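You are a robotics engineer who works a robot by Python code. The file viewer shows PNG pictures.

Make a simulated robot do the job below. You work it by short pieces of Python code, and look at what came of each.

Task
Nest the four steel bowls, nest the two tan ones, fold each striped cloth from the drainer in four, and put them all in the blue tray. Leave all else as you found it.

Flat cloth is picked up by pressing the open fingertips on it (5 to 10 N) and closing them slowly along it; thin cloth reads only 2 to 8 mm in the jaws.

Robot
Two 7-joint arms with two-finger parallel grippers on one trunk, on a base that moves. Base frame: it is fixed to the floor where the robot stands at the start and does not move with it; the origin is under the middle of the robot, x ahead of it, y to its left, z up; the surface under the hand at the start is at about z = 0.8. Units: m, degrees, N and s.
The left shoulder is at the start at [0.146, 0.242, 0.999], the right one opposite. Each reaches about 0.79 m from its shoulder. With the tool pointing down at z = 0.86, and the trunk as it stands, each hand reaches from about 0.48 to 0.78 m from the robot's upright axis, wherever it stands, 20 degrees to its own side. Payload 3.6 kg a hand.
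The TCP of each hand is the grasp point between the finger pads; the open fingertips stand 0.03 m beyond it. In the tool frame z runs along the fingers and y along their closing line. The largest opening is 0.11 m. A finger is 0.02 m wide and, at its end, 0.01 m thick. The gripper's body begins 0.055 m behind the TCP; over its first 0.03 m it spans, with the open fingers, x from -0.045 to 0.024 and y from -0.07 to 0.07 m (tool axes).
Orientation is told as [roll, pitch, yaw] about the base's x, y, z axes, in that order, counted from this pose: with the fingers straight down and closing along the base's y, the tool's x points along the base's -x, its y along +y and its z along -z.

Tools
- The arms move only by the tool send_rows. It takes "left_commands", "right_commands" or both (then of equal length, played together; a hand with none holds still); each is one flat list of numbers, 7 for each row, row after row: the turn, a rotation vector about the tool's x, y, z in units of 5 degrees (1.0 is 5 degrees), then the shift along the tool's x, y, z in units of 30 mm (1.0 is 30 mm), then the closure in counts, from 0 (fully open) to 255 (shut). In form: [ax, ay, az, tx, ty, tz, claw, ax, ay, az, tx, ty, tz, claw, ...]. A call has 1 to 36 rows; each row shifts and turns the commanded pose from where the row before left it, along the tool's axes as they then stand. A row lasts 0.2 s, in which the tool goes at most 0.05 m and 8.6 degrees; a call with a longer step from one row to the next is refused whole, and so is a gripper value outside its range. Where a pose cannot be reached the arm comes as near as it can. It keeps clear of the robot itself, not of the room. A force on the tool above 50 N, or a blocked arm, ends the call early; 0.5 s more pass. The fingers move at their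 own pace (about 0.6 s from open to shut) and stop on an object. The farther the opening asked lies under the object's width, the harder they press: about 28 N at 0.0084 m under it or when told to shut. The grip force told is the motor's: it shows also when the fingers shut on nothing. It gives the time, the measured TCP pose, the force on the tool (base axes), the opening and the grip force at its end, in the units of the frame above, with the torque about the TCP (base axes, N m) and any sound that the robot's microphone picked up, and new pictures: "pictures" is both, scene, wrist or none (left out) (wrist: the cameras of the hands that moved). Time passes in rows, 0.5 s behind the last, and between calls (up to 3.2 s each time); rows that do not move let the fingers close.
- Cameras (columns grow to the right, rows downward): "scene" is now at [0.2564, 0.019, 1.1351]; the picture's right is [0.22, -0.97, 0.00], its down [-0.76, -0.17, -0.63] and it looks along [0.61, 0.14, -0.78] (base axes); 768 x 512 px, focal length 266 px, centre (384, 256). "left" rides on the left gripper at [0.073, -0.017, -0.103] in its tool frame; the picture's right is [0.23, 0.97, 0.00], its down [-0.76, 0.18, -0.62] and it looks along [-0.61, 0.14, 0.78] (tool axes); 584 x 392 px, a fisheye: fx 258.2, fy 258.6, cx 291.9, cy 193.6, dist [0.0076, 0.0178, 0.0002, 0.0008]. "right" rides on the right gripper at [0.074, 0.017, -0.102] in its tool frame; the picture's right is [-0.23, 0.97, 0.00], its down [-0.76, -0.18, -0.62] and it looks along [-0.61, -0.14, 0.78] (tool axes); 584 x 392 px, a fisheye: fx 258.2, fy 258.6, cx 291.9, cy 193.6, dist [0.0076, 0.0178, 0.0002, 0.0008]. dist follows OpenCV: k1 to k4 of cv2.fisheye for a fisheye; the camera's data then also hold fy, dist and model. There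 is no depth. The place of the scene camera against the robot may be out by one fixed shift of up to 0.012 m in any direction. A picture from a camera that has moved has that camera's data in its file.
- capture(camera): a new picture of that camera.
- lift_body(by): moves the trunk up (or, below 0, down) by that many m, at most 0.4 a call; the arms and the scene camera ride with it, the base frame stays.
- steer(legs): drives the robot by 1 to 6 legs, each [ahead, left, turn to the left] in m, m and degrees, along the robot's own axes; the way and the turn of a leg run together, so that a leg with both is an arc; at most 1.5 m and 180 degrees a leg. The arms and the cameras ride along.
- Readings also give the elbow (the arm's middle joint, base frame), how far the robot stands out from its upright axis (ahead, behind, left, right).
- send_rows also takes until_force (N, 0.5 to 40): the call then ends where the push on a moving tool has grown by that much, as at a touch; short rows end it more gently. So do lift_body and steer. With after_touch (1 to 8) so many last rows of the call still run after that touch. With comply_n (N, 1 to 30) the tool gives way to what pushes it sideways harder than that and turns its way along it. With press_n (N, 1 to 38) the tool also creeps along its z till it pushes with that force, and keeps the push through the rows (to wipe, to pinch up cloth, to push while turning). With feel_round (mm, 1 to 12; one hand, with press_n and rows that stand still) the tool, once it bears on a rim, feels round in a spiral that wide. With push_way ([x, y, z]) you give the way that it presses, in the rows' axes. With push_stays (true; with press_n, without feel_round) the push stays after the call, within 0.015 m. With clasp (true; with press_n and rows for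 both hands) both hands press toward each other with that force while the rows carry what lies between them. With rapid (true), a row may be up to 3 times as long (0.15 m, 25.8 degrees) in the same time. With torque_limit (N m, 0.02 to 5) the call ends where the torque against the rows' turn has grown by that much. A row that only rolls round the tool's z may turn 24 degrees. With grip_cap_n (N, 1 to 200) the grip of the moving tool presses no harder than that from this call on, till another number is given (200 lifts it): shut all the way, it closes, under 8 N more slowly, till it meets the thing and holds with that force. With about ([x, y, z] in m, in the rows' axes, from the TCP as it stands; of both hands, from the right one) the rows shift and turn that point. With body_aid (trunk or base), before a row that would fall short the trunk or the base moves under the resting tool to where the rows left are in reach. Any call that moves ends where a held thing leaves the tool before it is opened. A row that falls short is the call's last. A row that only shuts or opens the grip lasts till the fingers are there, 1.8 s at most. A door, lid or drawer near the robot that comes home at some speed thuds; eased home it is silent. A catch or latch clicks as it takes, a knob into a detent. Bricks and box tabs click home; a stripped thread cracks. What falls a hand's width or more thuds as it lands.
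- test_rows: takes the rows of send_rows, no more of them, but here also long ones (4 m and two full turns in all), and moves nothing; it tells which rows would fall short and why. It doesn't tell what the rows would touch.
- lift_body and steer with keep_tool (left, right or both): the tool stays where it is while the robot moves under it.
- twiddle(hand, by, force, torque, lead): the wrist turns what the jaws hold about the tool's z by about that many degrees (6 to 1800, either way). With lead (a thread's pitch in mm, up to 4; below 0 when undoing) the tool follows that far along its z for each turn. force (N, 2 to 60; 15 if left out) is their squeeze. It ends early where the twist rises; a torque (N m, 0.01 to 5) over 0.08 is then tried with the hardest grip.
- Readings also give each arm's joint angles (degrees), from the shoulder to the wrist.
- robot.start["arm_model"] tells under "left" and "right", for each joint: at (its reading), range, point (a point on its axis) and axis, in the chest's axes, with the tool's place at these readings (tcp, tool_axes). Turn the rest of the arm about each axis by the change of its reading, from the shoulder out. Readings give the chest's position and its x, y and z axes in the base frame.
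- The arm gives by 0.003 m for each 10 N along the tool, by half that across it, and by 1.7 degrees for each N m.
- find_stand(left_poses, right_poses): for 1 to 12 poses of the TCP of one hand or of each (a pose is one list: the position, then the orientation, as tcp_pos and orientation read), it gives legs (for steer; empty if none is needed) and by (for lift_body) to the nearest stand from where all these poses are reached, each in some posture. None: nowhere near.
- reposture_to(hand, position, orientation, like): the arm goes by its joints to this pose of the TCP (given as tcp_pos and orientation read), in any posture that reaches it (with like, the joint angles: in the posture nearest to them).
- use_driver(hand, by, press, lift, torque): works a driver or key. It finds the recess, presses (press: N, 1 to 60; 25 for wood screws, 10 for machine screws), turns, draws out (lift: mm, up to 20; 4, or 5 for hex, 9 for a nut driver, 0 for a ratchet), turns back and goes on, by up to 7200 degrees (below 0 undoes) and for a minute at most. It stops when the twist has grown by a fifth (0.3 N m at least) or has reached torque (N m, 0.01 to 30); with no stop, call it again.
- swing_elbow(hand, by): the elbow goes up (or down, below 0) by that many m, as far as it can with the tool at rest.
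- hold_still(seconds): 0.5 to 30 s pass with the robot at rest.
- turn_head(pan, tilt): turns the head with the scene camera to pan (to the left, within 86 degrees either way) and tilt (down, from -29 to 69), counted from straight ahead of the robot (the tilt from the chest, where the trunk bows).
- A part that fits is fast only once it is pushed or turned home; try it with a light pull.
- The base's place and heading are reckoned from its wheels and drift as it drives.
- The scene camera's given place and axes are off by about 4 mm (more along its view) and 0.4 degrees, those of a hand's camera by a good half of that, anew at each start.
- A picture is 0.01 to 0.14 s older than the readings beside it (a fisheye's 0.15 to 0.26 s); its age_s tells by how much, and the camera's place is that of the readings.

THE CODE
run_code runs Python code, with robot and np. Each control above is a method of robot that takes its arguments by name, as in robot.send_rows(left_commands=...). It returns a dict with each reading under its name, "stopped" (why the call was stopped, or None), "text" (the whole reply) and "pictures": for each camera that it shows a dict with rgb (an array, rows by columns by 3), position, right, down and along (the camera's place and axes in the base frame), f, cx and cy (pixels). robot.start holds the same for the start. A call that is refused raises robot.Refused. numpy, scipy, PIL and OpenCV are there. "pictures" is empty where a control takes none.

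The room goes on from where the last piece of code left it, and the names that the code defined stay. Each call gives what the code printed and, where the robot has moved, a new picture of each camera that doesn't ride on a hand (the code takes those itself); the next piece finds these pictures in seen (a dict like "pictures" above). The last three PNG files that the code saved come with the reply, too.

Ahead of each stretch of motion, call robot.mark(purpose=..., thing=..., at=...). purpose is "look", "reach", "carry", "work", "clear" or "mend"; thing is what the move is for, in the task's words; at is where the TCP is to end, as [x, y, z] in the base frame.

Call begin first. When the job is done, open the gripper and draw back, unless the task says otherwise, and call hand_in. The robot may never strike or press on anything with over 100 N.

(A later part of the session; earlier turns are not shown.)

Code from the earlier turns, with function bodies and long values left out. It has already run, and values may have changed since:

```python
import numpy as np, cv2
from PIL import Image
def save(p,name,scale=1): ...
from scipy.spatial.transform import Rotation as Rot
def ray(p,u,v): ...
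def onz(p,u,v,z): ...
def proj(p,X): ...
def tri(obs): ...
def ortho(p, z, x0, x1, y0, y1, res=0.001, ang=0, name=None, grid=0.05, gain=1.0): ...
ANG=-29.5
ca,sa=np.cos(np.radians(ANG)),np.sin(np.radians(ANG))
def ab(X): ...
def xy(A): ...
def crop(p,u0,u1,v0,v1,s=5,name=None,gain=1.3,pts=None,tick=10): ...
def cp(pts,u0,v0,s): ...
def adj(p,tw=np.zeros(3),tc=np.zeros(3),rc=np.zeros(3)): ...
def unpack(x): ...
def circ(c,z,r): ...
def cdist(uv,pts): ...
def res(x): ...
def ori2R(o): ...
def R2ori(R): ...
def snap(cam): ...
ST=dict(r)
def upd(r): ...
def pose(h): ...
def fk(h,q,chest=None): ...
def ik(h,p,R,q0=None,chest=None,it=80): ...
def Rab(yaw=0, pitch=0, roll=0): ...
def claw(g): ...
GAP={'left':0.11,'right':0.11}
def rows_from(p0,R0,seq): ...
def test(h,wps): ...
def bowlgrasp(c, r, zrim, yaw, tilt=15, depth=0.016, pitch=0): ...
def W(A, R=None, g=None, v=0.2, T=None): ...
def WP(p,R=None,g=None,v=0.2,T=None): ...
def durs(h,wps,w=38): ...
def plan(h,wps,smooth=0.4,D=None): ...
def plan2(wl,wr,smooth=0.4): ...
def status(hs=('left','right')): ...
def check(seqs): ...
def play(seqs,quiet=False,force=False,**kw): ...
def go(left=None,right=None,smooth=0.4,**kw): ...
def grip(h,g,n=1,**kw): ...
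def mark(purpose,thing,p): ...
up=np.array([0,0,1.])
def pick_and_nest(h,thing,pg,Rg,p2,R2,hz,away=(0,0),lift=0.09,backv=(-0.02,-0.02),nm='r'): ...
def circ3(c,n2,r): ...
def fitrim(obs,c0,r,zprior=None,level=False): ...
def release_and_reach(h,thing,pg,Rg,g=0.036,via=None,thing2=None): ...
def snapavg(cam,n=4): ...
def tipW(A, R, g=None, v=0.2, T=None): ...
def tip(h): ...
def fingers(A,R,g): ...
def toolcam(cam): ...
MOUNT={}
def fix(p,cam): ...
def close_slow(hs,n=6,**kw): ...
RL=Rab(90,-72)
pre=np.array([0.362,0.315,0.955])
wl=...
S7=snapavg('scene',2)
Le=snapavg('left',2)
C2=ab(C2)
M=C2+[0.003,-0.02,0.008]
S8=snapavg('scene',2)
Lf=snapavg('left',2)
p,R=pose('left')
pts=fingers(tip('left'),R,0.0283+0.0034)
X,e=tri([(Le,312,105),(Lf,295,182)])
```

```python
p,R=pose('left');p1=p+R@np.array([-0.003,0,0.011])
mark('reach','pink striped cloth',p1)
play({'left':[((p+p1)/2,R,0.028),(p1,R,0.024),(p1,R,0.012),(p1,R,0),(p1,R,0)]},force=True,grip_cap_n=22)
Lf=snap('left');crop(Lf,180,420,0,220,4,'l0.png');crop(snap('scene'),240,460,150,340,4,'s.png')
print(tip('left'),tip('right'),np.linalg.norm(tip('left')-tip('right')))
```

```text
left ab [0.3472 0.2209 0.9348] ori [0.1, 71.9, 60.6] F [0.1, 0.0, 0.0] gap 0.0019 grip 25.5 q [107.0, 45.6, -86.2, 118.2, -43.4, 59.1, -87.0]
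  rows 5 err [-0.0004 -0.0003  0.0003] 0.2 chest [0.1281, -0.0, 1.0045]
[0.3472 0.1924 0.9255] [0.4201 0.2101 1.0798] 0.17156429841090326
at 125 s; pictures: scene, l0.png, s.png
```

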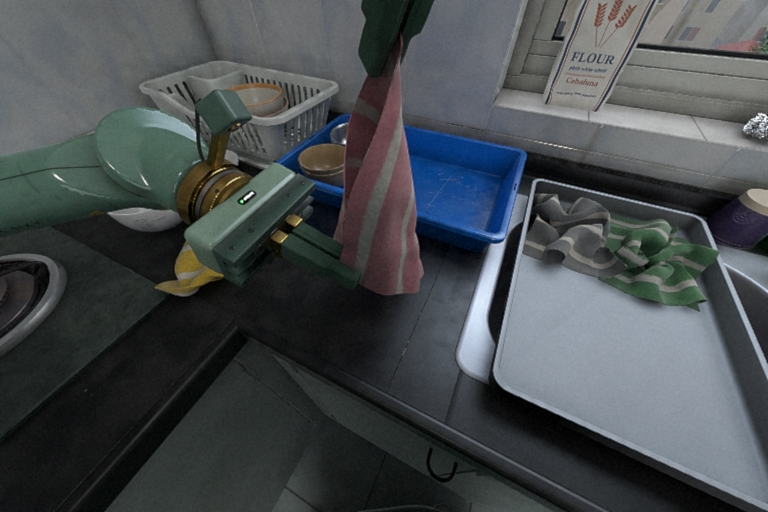

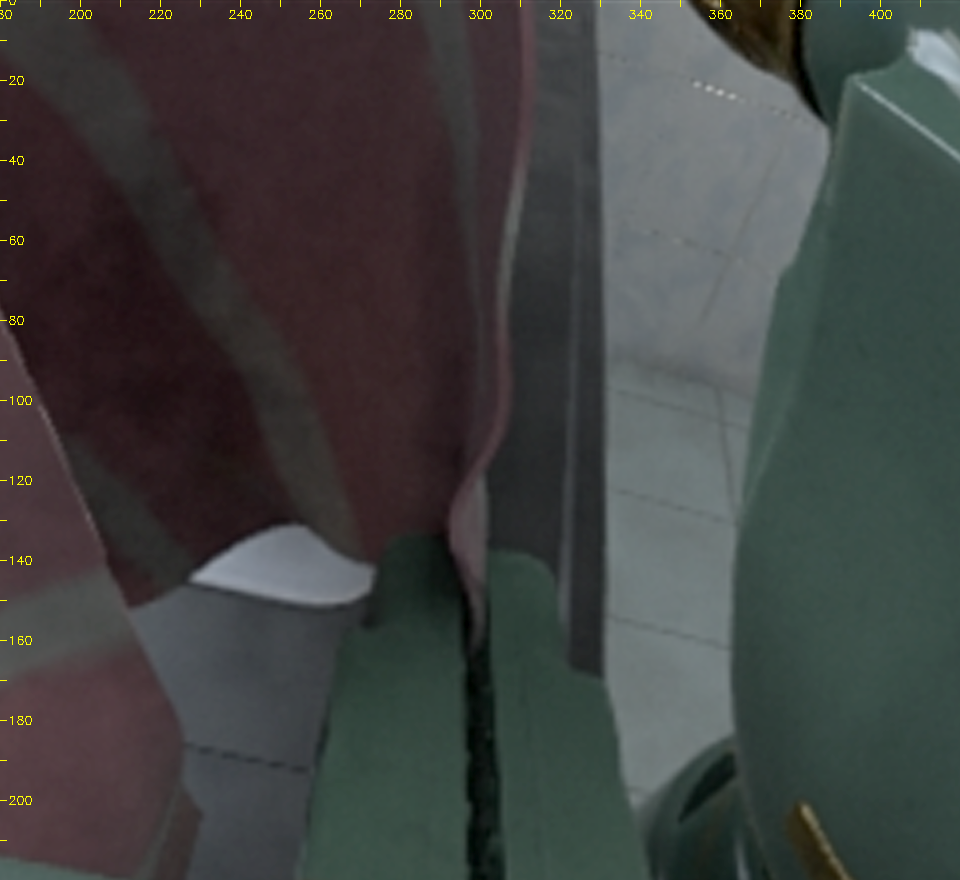

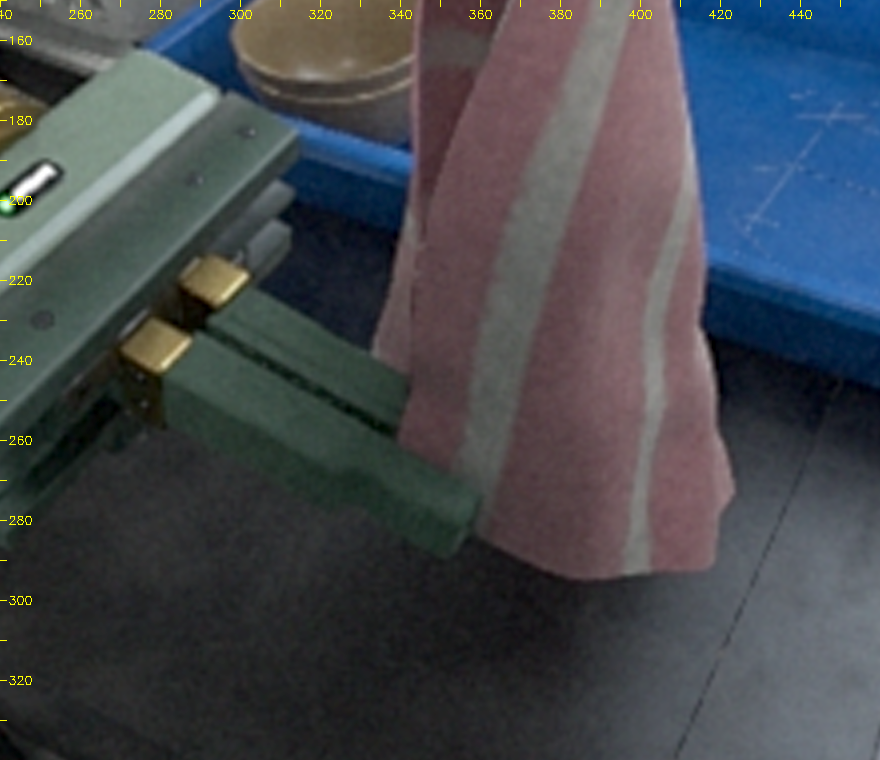

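```python
LEAN=20
def RLh(roll=0,lean=LEAN): return Rot.from_rotvec(xy([0,-1,0])*np.radians(roll)).as_matrix()@Rab(90,-lean)
def RRh(roll=0,lean=LEAN): return Rot.from_rotvec(xy([0,-1,0])*np.radians(roll)).as_matrix()@Rab(-90,-lean)
print(ab(RLh(20)[:,2]),ab(RRh(20)[:,2]))
wl=[tipW((0.375,0.305,0.975),Rab(90,-48),v=0.12),tipW((0.38,0.335,1.03),RLh(),v=0.12)]
wr=[tipW((0.41,0.18,1.06),Rab(-18,8,10),v=0.12),tipW((0.38,0.165,1.03),RRh(),v=0.12)]
s=plan2(wl,wr);print(check(s),len(s['left']))
print([round(np.linalg.norm(a[0]+0.03*a[1][:,2]-b[0]-0.03*b[1][:,2]),3) for a,b in zip(s['left'],s['right'])])
mark('work','pink striped cloth',wl[-1]['p'])
play(s)
S8=snap('scene');Lf=snap('left');Rf=snap('right')
save(S8,'s.png',2);Image.fromarray(np.hstack([Lf['rgb'],Rf['rgb']])).save('l.png')
```

```text
[ 0.3214 -0.342  -0.883 ] [ 0.3214  0.342  -0.883 ]
every row is in reach 22
[np.float64(0.169), np.float64(0.163), np.float64(0.156), np.float64(0.15), np.float64(0.146), np.float64(0.143), np.float64(0.142), np.float64(0.142), np.float64(0.145), np.float64(0.149), np.float64(0.153), np.float64(0.154), np.float64(0.153), np.float64(0.153), np.float64(0.153), np.float64(0.155), np.float64(0.157), np.float64(0.159), np.float64(0.162), np.float64(0.166), np.float64(0.169), np.float64(0.17)]
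left ab [0.3798 0.3462 1.058 ] ori [0.1, 20.2, 60.7] F [0.3, 0.0, 0.2] gap 0.0019 grip 25.9 q [148.3, 34.6, -97.9, 91.8, -78.1, 112.8, -95.5]
right ab [0.3801 0.1549 1.0581] ori [0.0, 20.0, -119.6] F [-0.3, 0.1, -0.4] gap 0.0019 grip 28.3 q [124.2, 23.9, -52.2, 118.7, -118.6, 132.8, -6.5]
  rows 22 err [ 0.0003  0.0009 -0.0002] 0.3 chest [0.1286, -0.0001, 1.0036]
  rows 22 err [ 0.0002  0.     -0.0001] 0.1 chest [0.1286, -0.0001, 1.0036]
at 130 s; pictures: scene, s.png, l.png
```

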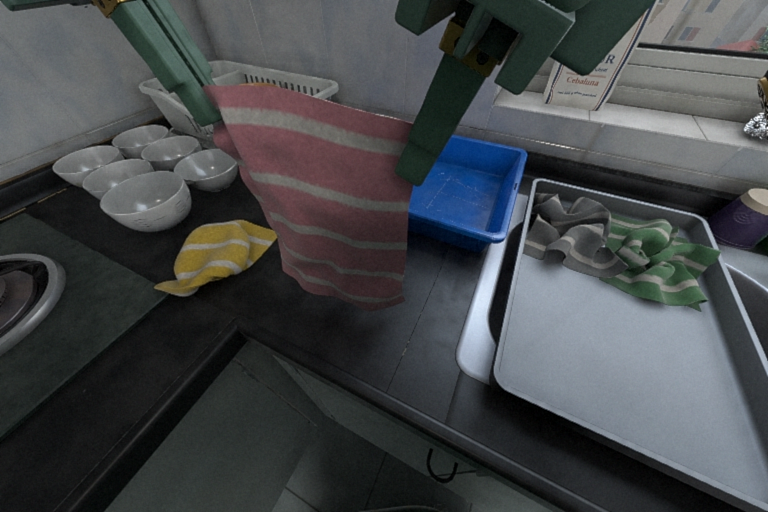

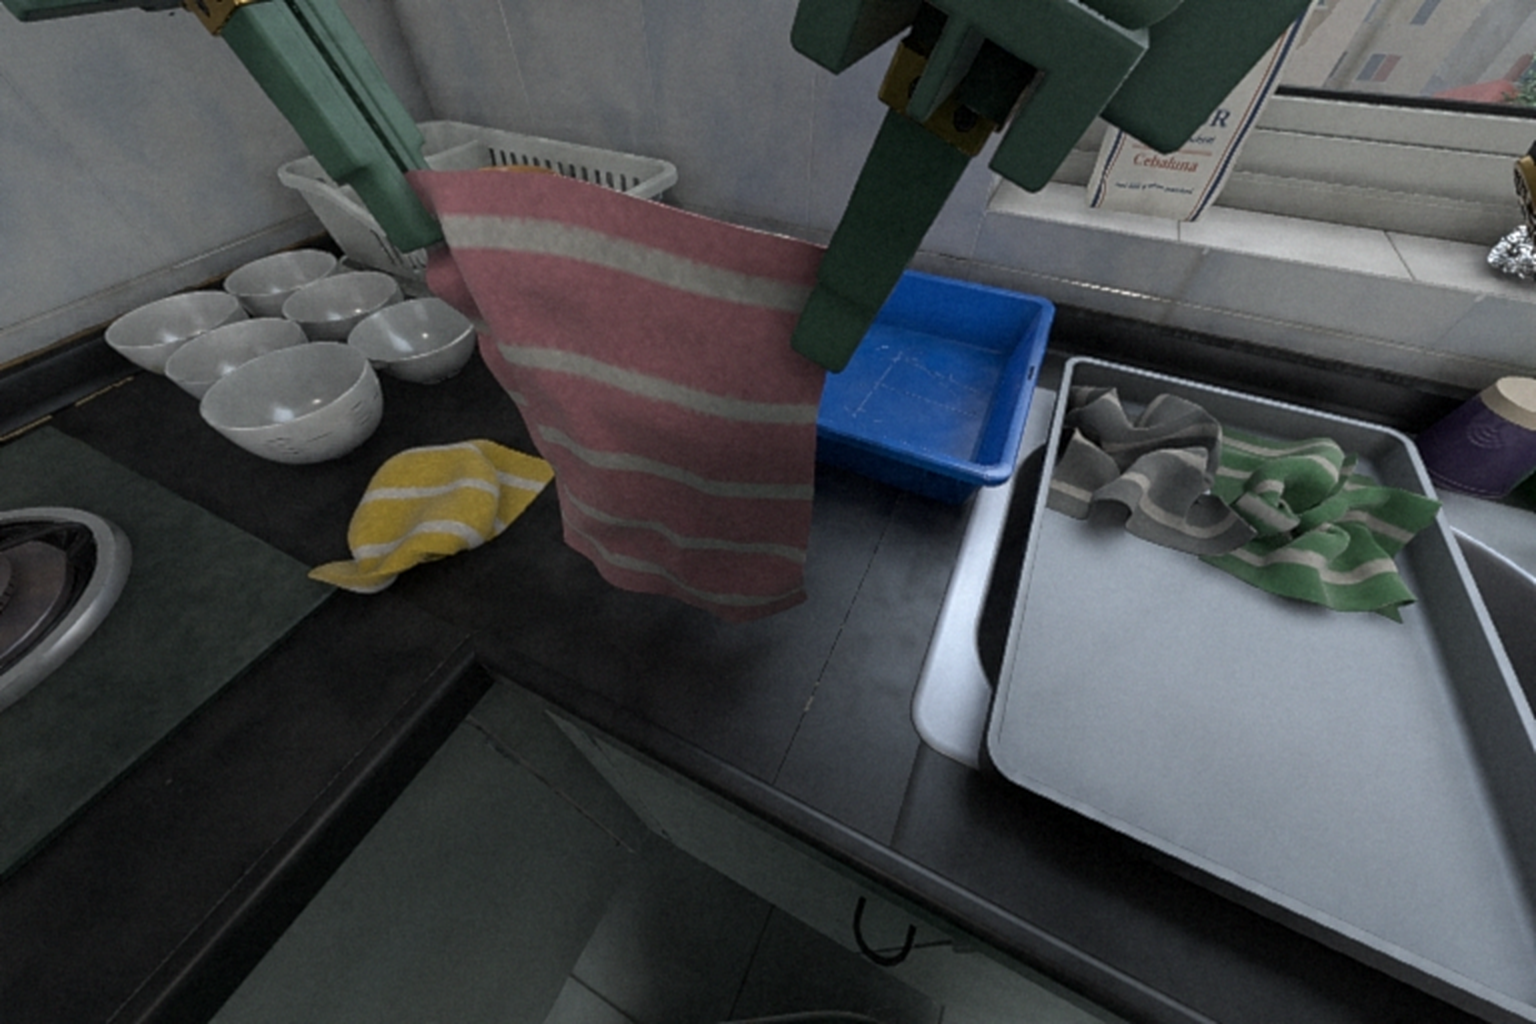

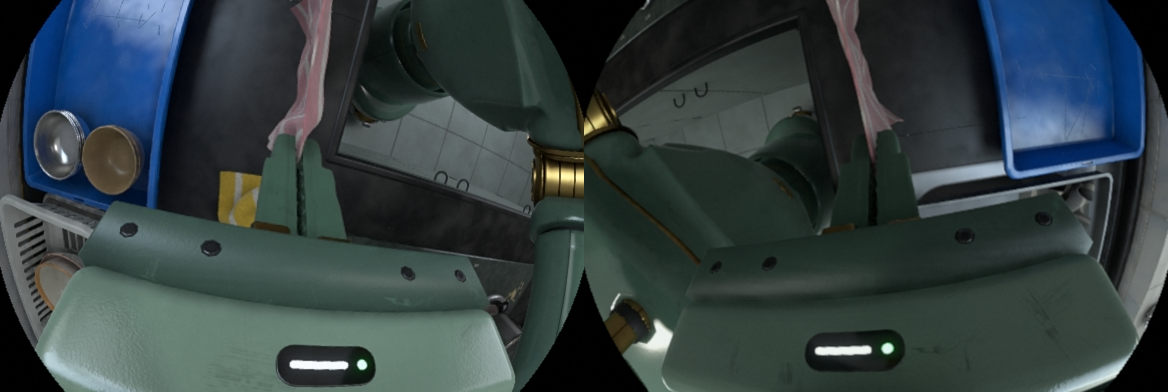

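```python
def front(p,a,b0,b1,z0,z1,res=0.0004,name=None,gain=1.4,grid=0.02):
    bs=np.arange(b1,b0,-res);zs=np.arange(z1,z0,-res);Z,B=np.meshgrid(zs,bs,indexing='ij')
    X=np.stack([ca*a-sa*B,sa*a+ca*B,Z],-1).reshape(-1,3)
    uv=proj(p,X).reshape(B.shape+(2,)).astype(np.float32)
    im=cv2.remap(np.asarray(p['rgb']).astype(np.uint8),uv[...,0],uv[...,1],cv2.INTER_CUBIC)
    im=np.ascontiguousarray((255*(im/255.)**(1/gain)).astype(np.uint8))
    for g in np.arange(np.ceil(z0/grid)*grid,z1,grid):
        i=int(round((z1-g)/res));cv2.putText(im,'%.2f'%g,(2,i+4),0,0.4,(255,255,0),1)
        for h in np.arange(np.ceil(b0/grid)*grid,b1,grid):cv2.circle(im,(int(round((b1-h)/res)),i),1,(0,255,255),-1)
    for g in np.arange(np.ceil(b0/grid)*grid,b1,grid):cv2.putText(im,'%.2f'%g,(int(round((b1-g)/res))-16,14),0,0.4,(255,255,0),1)
    if name:Image.fromarray(im).save(name)
    return im
S8=snapavg('scene',2);Lf=snapavg('left',2);Rf=snapavg('right',2)
front(S8,0.38,0.10,0.42,0.78,1.1,name='s.png')
Image.fromarray(np.hstack([crop(Lf,230,370,0,180,5),crop(Rf,220,360,0,180,5)])).save('l.png')
print(tip('left'),tip('right'))
```

```text
[0.3797 0.3358 1.0298] [0.3801 0.1651 1.0299]
at 130 s; pictures: s.png, l.png
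```

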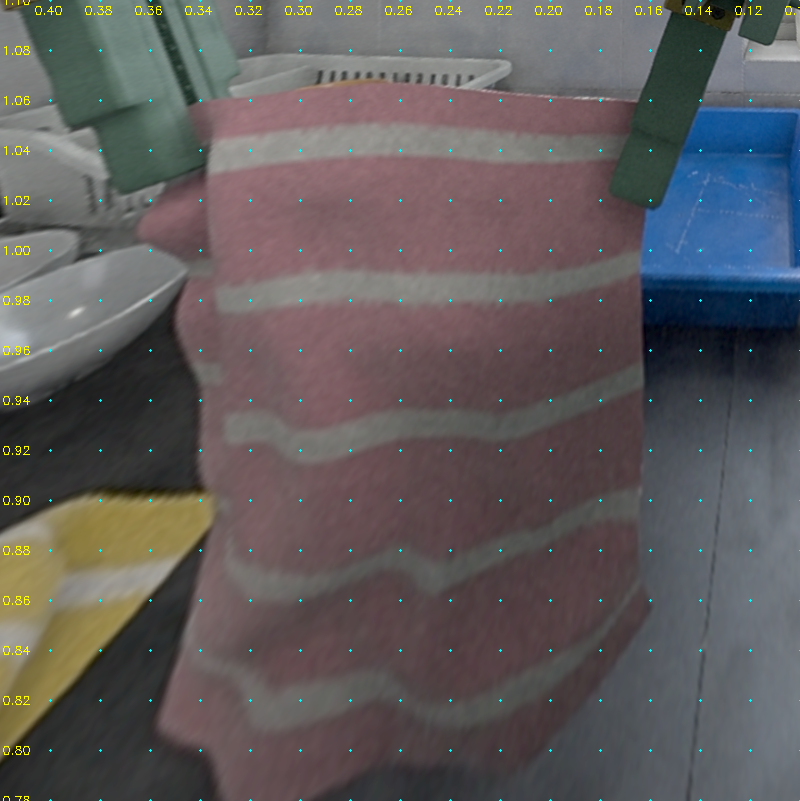

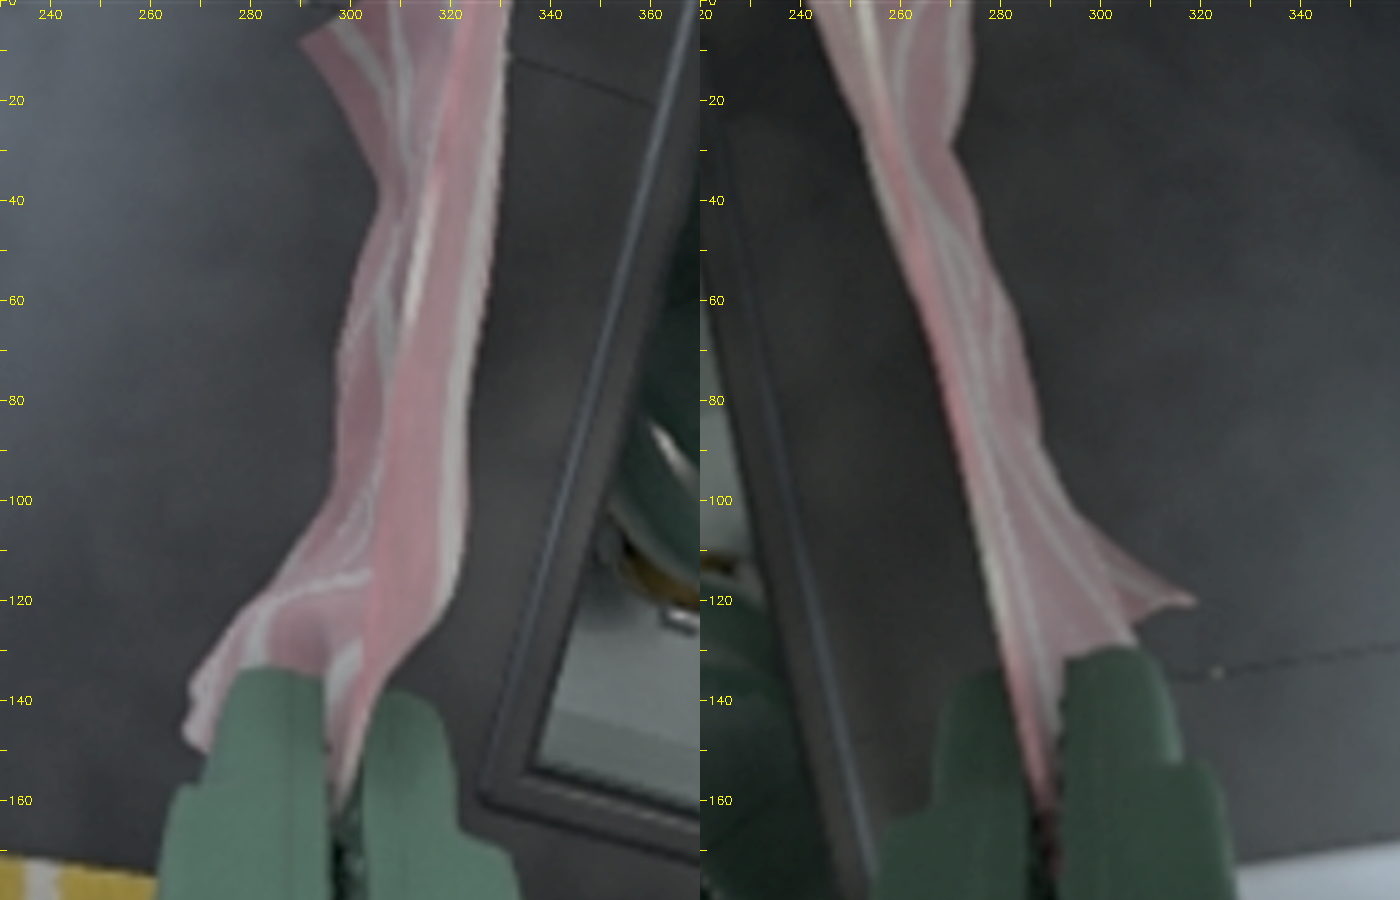

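```python
def pair(path,bl,br,ll=8,lr=20,v=0.1):
    wl=[tipW((a,bl,z),RLh(ro,ll),v=v) for a,z,ro in path];wr=[tipW((a,br,z),RRh(ro,lr),v=v) for a,z,ro in path]
    return wl,wr
wl,wr=pair([(0.452,1.035,-5),(0.44,1.005,-5),(0.375,0.95,-8),(0.315,0.895,-10)],0.353,0.174,v=0.08)
s=plan2(wl,wr);print(check(s),len(s['left']))
mark('work','pink striped cloth',wl[-1]['p'])
play(s)
S8=snap('scene');Lf=snap('left');Rf=snap('right')
save(S8,'s.png',2);Image.fromarray(np.hstack([crop(Lf,100,440,0,240,2.3),crop(Rf,140,480,0,240,2.3)])).save('l.png')
```

```text
every row is in reach 20
left ab [0.3202 0.3567 0.9243] ori [9.7, 7.6, 62.1] F [-0.6, -1.1, 0.3] gap 0.0019 grip 25.8 q [142.3, 40.0, -106.4, 114.5, -87.5, 105.3, -82.8]
right ab [0.3197 0.1638 0.9235] ori [-10.8, 19.9, -123.4] F [0.2, 1.0, 0.1] gap 0.0019 grip 28.2 q [100.5, 19.6, -56.6, 136.6, -127.5, 121.0, 14.3]
  rows 20 err [-0.0002 -0.0004  0.    ] 0.5 chest [0.1283, 0.0003, 1.0044]
  rows 20 err [-0.0002  0.0001  0.0007] 0.4 chest [0.1283, 0.0003, 1.0044]
at 135 s; pictures: scene, s.png, l.png
```

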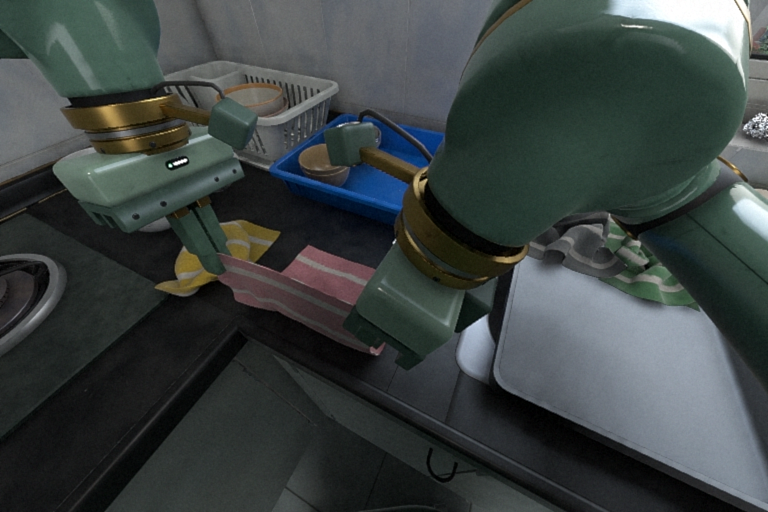

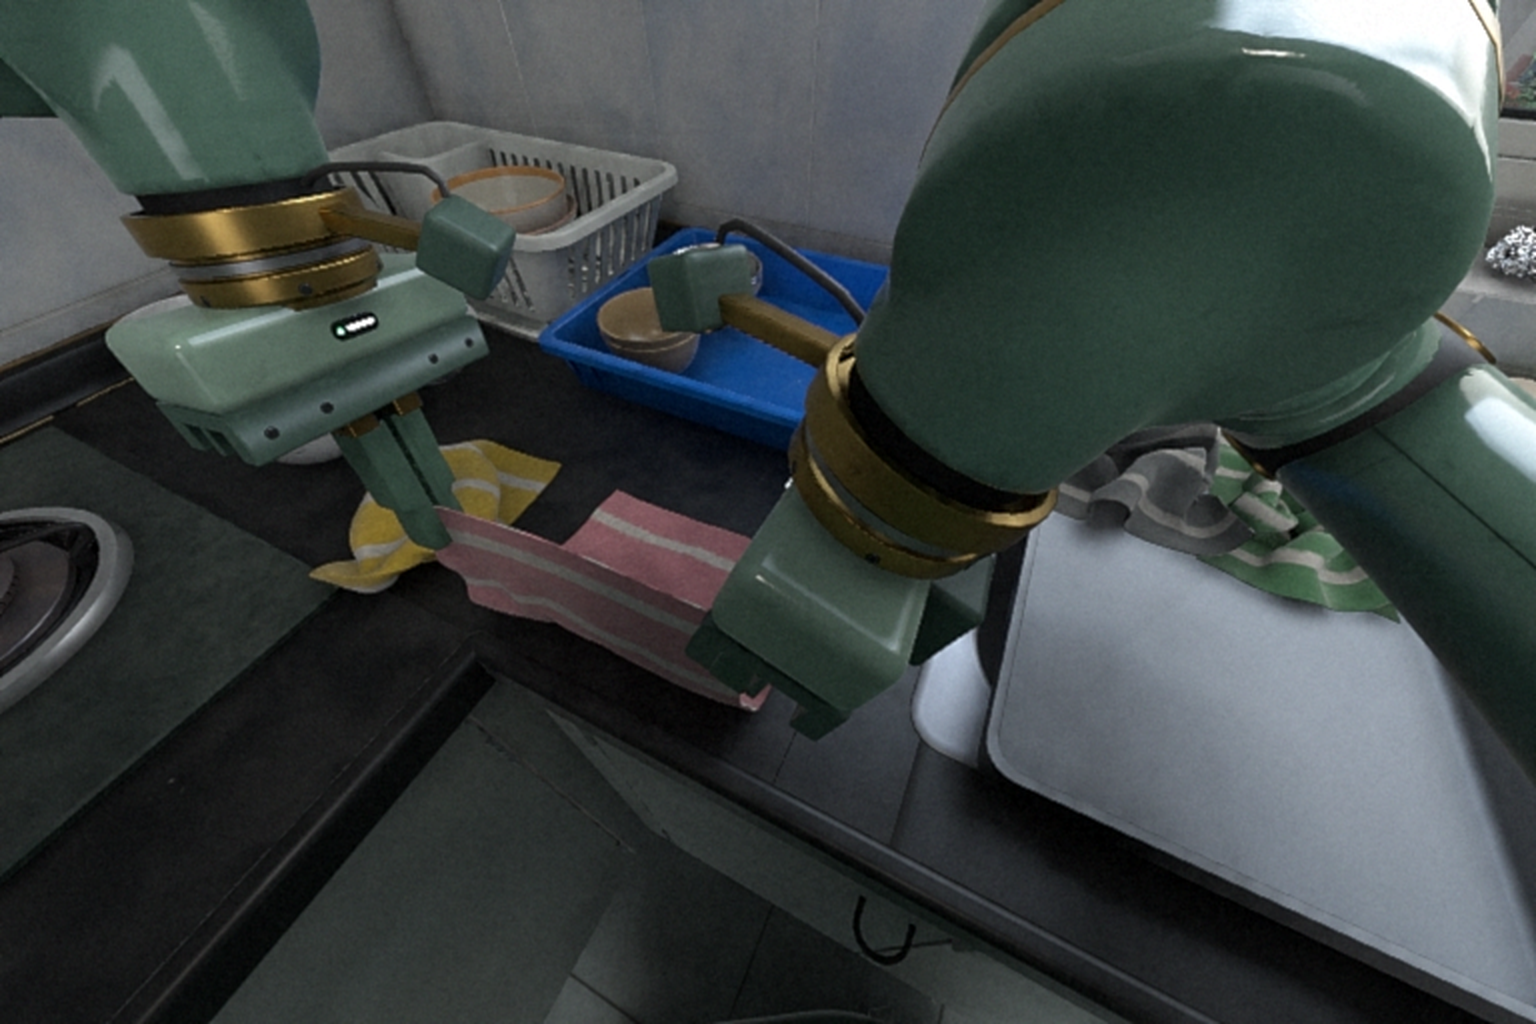

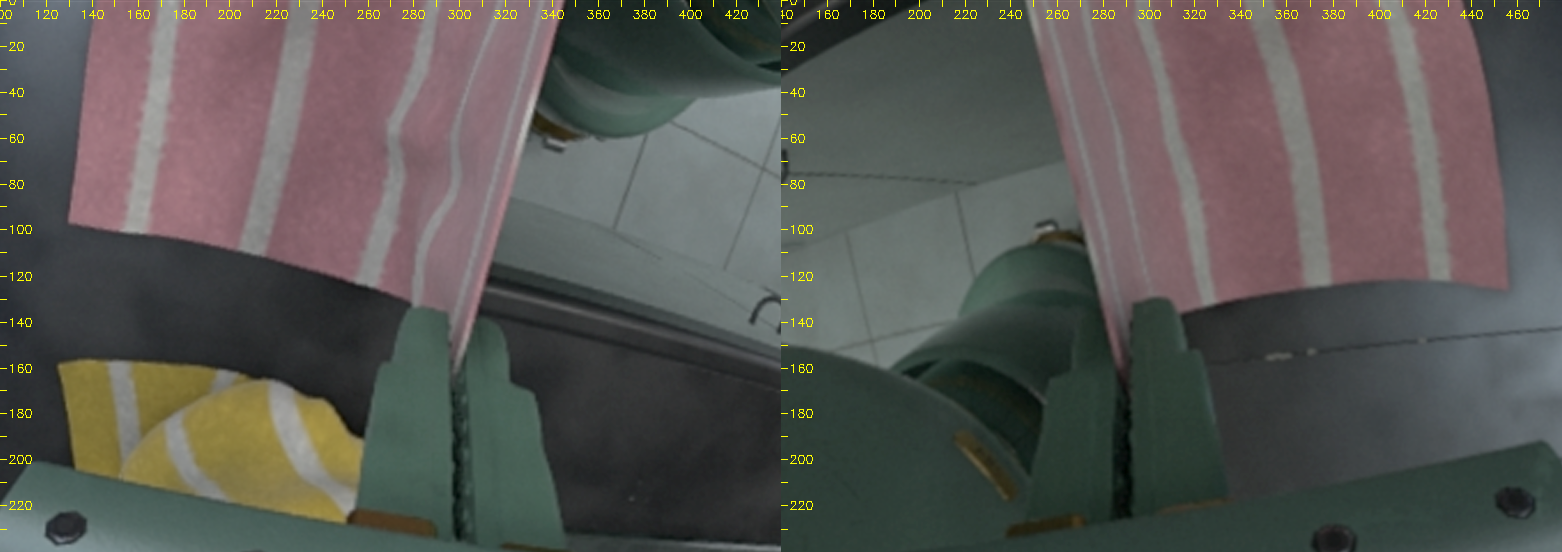

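```python
cl=ab(onz(Lf,130,97.5,0.802));cr=ab(onz(Rf,456,126,0.802));print(cl,cr,ab(onz(S8,308.5,245,0.802)))
X,e=tri([(Lf,130,97.5),(S8,308.5,245)]);print(ab(X),e)
for uv in [(159,101),(210,111),(260,124)]:print('L',ab(onz(Lf,*uv,0.802)))
for uv in [(425,122),(373,124),(325,132)]:print('R',ab(onz(Rf,*uv,0.802)))
# where the top edge leaves the jaws (tool x=+0.01)
def injaw(h,u,v):
    m=MOUNT[h];d=ray(m,u,v);t=(0.01-m['position'][0])/d[0];return m['position']+t*d
print(injaw('left',299,163),injaw('right',289,165))
print(tip('left'),tip('right'))
```

```text
[0.4472 0.355  0.802 ] [0.4442 0.1594 0.802 ] [0.445  0.3574 0.802 ]
[0.4449 0.3551 0.8044] [array([1.4, 0.8]), array([ 0.8, -0.5])]
L [0.4192 0.3563 0.802 ]
L [0.372  0.3608 0.802 ]
L [0.3255 0.3667 0.802 ]
R [0.4141 0.1663 0.802 ]
R [0.3657 0.1709 0.802 ]
R [0.3207 0.1707 0.802 ]
[ 0.01   -0.0008  0.0019] [ 0.01    0.     -0.0044]
[0.3152 0.3526 0.895 ] [0.3148 0.1742 0.8958]
at 135 s; pictures: none, as the robot has not moved
```

```python
path=[(0.35,0.878,-12),(0.385,0.838,-15),(0.413,0.816,-15)]
wl,_=pair(path,0.349,0.172,v=0.07)
_,wr=pair([(a-0.003,z,r) for a,z,r in path],0.349,0.172,lr=14,v=0.07)
mark('work','pink striped cloth',wl[-1]['p'])
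go(wl,wr)
S8=snap('scene');Lf=snap('left');Rf=snap('right')
save(S8,'s.png',2);Image.fromarray(np.hstack([crop(Lf,130,470,0,240,2.3),crop(Rf,120,460,0,240,2.3)])).save('l.png')
```

```text
left ab [0.4208 0.3533 0.8438] ori [15.4, 8.0, 62.3] F [0.0, 0.0, 0.1] gap 0.0019 grip 25.7 q [129.3, 22.0, -111.3, 88.1, -89.6, 103.9, -92.7]
right ab [0.418  0.165  0.8438] ori [-15.4, 13.2, -123.0] F [-0.7, -0.3, -0.4] gap 0.0019 grip 28.2 q [91.6, 33.0, -63.4, 122.8, -125.5, 113.7, -9.6]
  rows 12 err [ 0.0001  0.0001 -0.0009] 0.5 chest [0.1288, -0.0, 1.0037]
  rows 12 err [ 0.0006  0.     -0.0003] 0.4 chest [0.1288, -0.0, 1.0037]
at 138 s; pictures: scene, s.png, l.png
```

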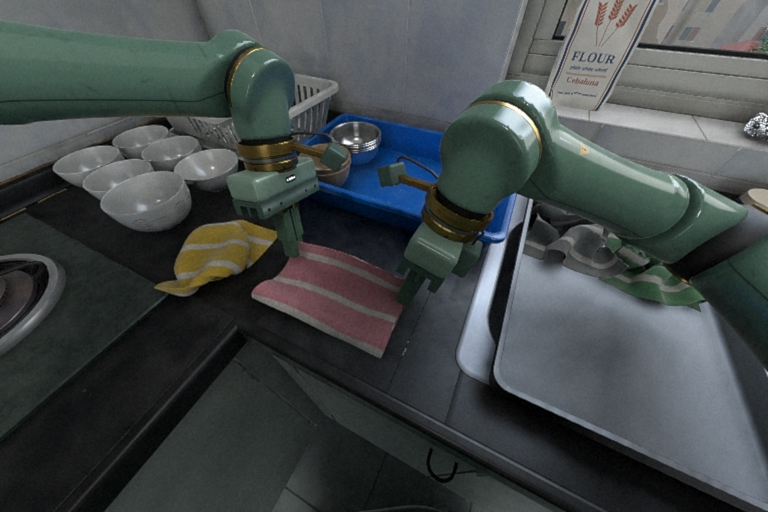

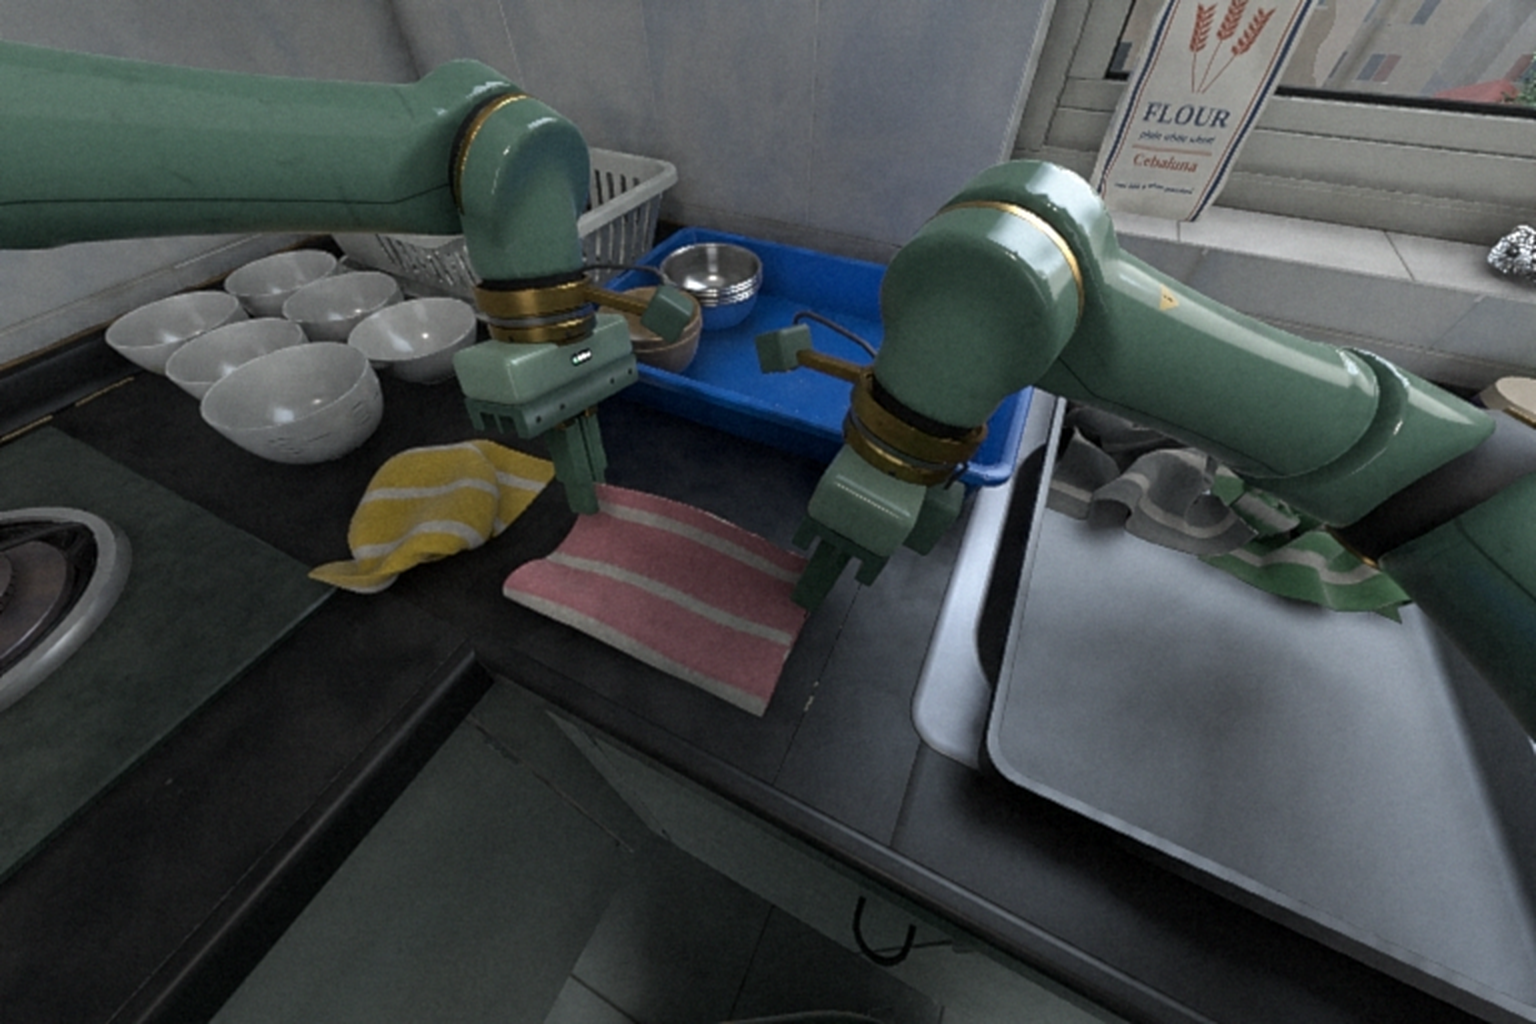

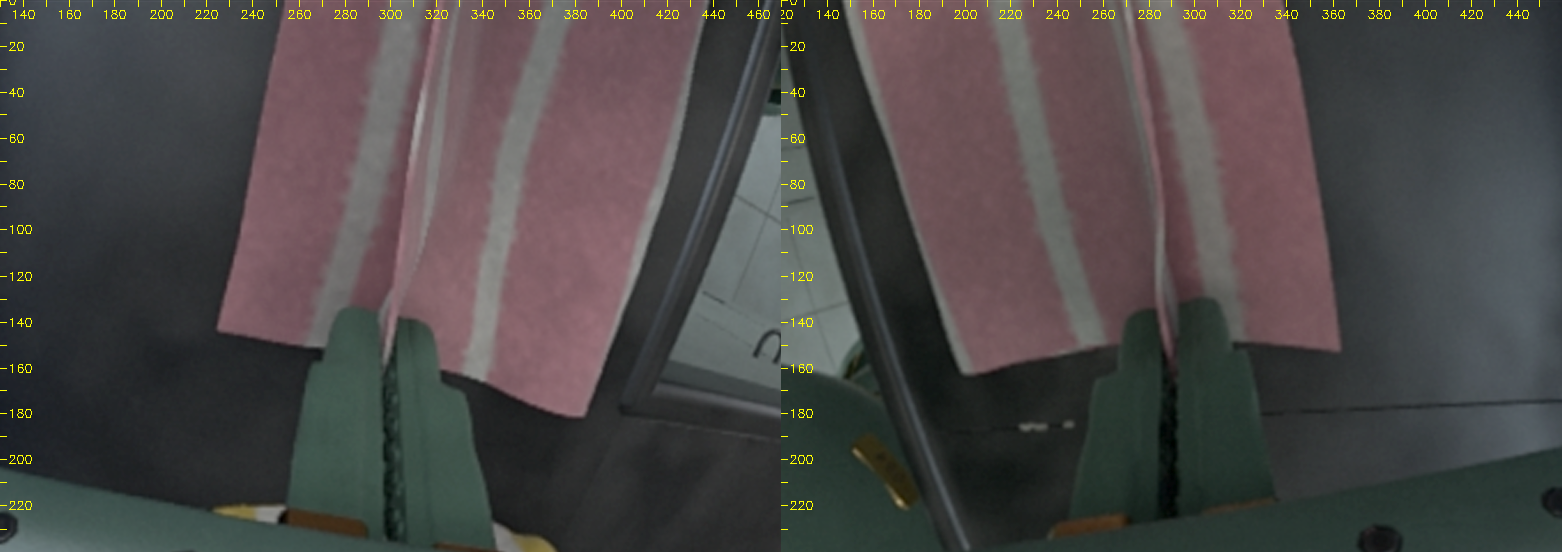

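```python
tl,tr=tip('left'),tip('right');Rl_,Rr_=pose('left')[1],pose('right')[1]
mark('clear','pink striped cloth',pose('right')[0]+0.05*up)
wl=[tipW(tl+[0.004,0,0.001],Rl_,0.02,T=0.4),tipW(tl+[0.03,0,0.016],Rl_,0.028,v=0.07),tipW(tl+[0.035,0.01,0.06],Rl_,0.03,v=0.12)]
wr=[tipW(tr+[0.004,0,0.001],Rr_,0.02,T=0.4),tipW(tr+[0.03,0,0.016],Rr_,0.028,v=0.07),tipW(tr+[0.035,0.0,0.06],Rr_,0.03,v=0.12)]
wl+=[tipW((0.42,0.45,0.90),Rab(85,-8),0.04,v=0.15)]
wr+=[tipW((0.40,0.255,0.875),Rab(0,0),0.07,v=0.15)]
s=plan2(wl,wr,smooth=0.2);print(check(s),len(s['left']))
n0=8
play({h:v[:n0] for h,v in s.items()},quiet=True) if False else None
play(s)
S8=snapavg('scene',2);Lf=snapavg('left',2);Rf=snapavg('right',2)
save(S8,'s.png',2);Image.fromarray(np.hstack([crop(Lf,130,470,0,240,2.3),crop(Rf,120,460,0,240,2.3)])).save('l.png')
ortho(Rf,0.806,0.28,0.52,0.10,0.42,res=0.0004,ang=ANG,name='o2.png',gain=1.3,grid=0.02)
```

```text
every row is in reach 20
left ab [0.4203 0.4543 0.9298] ori [-0.1, 8.0, 55.6] F [0.0, -0.1, 0.4] gap 0.0399 grip 0.1 q [139.8, 35.9, -111.2, 87.7, -91.7, 104.1, -110.5]
right ab [0.3999 0.2548 0.9048] ori [-0.1, 0.1, -29.6] F [-0.6, 0.5, -0.1] gap 0.0689 grip 0.0 q [122.3, 9.0, -84.2, 99.4, -117.0, 117.6, -98.3]
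  rows 20 err [-0.      0.0002  0.0001] 0.2 chest [0.1291, -0.0, 1.0037]
  rows 20 err [-0.0002 -0.0001 -0.0002] 0.2 chest [0.1291, -0.0, 1.0037]
at 142 s; pictures: scene, s.png, l.png, o2.png
```

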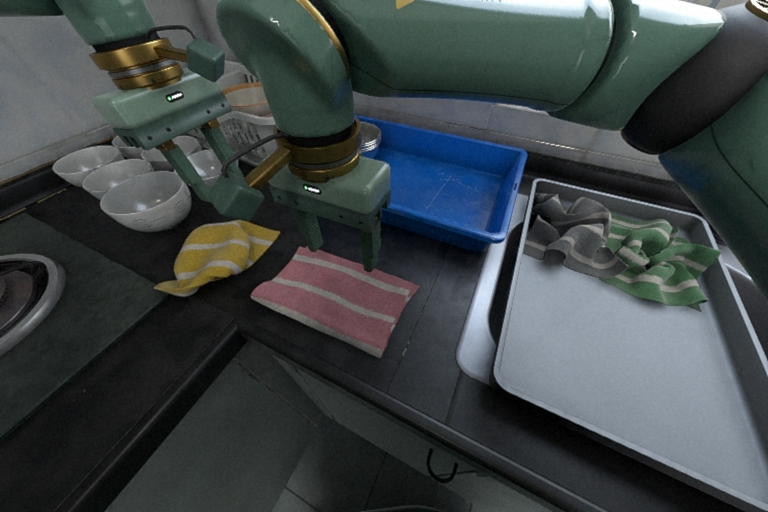

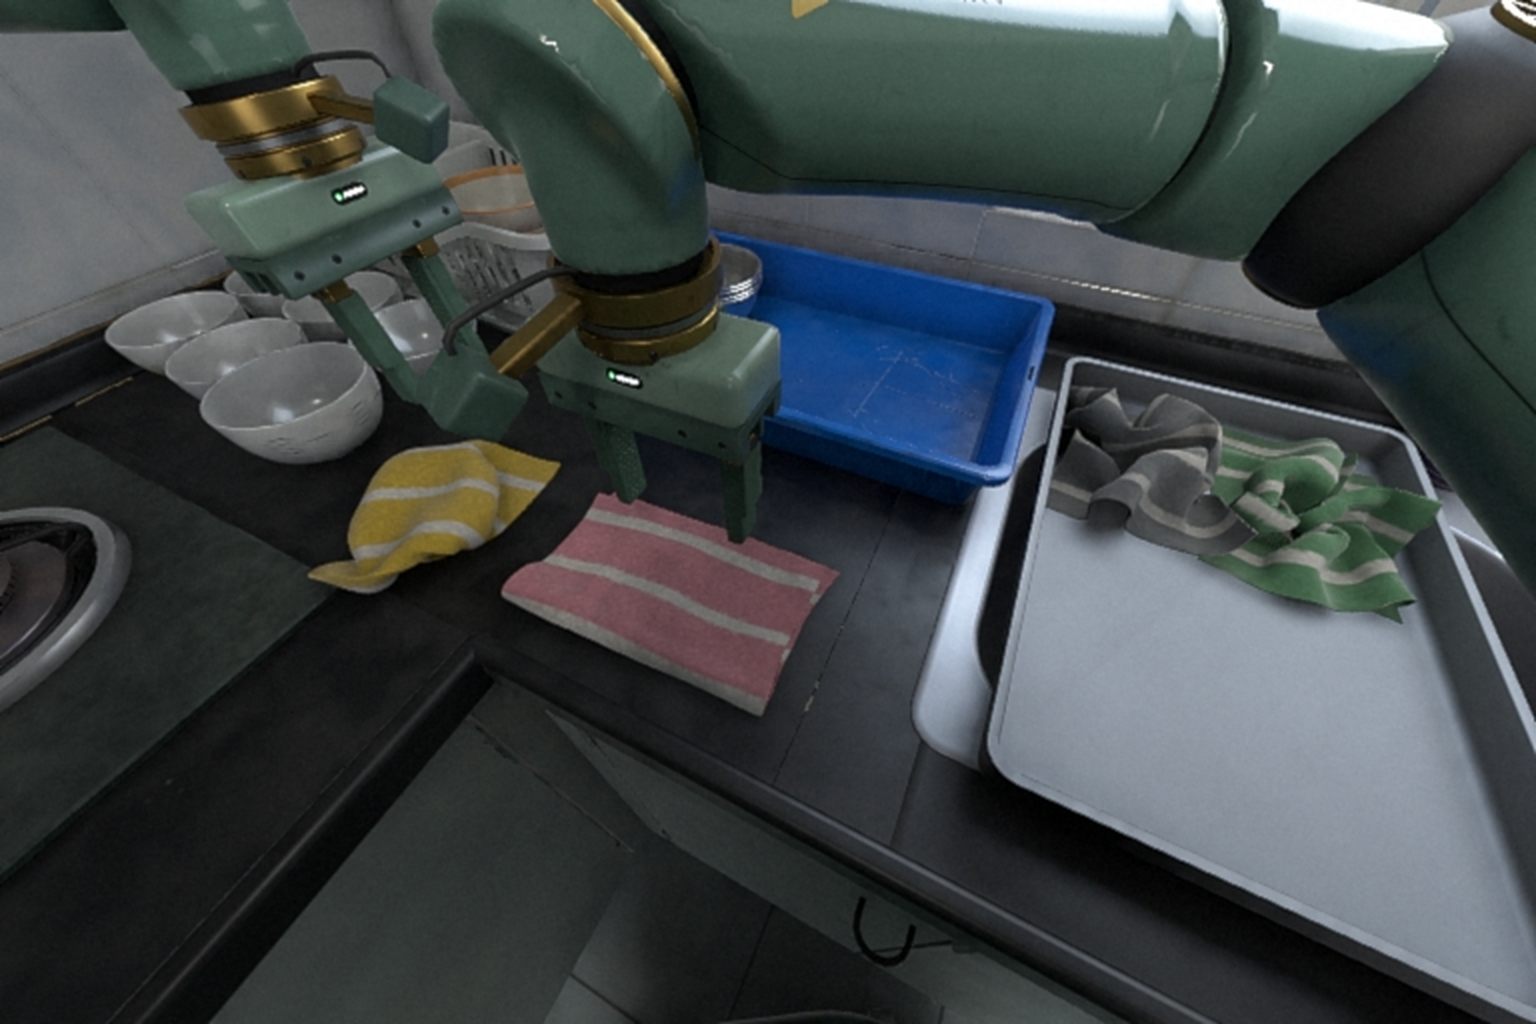

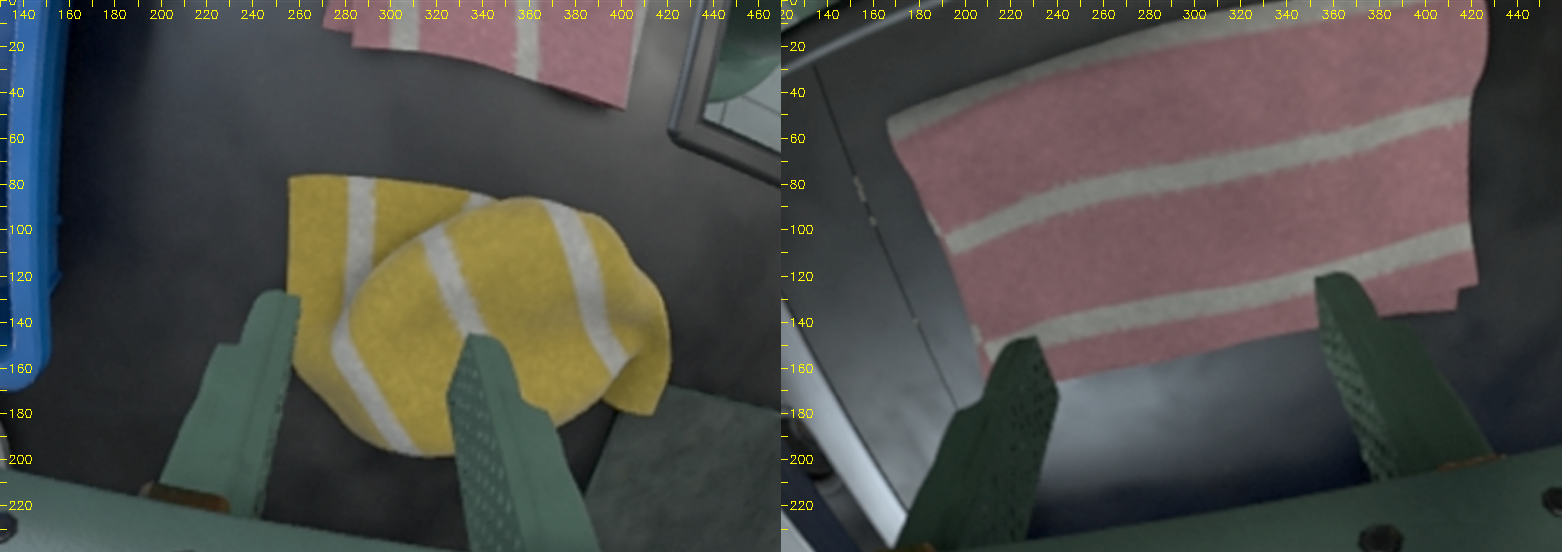

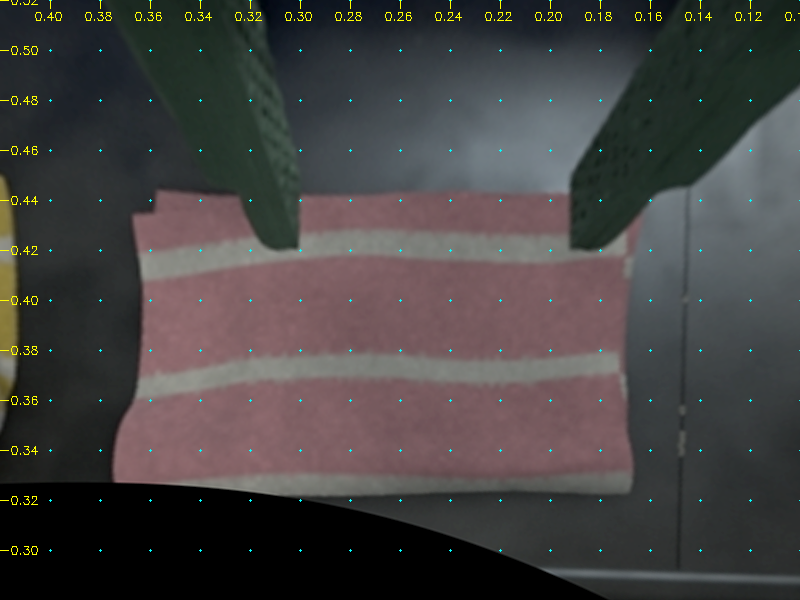

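```python
def press_pinch(h,A,R,g,force=7,n=8,z0=0.818,purpose='work',thing=''):
    mark(purpose,thing,xy([A[0],A[1],0.805])-0.03*R[:,2])
    go(**{h:[tipW((A[0],A[1],z0+0.015),R,g,v=0.1),tipW((A[0],A[1],z0),R,g,v=0.06)]},smooth=0.2,quiet=True)
    go(**{h:[tipW((A[0],A[1],0.795),R,g,v=0.025)]},smooth=0,until_force=4,quiet=True)
    print('touch at',tip(h),ST[h+'_wrist_force'])
    gs=[g,g]+list(np.linspace(g,0,n+1)[1:])+[0]
    r=upd(robot.send_rows(**{h+'_commands':[v for x in gs for v in [0,0,0,0,0,0,claw(x)]]},press_n=force));GAP[h]=0
    print(r['stopped'],[l for l in r['text'].split('\n') if 'press' in l]);status([h]);print(tip(h))
press_pinch('right',(0.387,0.267),Rab(0),0.06,thing='pink striped cloth')
S8=snapavg('scene',2);Rf=snapavg('right',2)
crop(S8,220,480,180,380,5,'s.png');crop(Rf,100,480,0,240,3.5,'r.png')
```

```text
STOPPED stopped in row 5 (right hand): the force on the tool changed by as much as was asked; the commanded pose now lies on the row's line, as far along as the tool got
touch at [0.3869 0.2674 0.8033] [-0.3, 0.3, 1.6]
None []
right ab [0.3869 0.2672 0.8331] ori [0.1, -0.2, -29.6] F [-0.4, 0.1, 6.4] gap 0.0034 grip 26.1 q [114.8, 6.4, -89.2, 100.5, -121.7, 110.2, -91.9]
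[0.387  0.2673 0.8031]
at 153 s; pictures: scene, s.png, r.png
```

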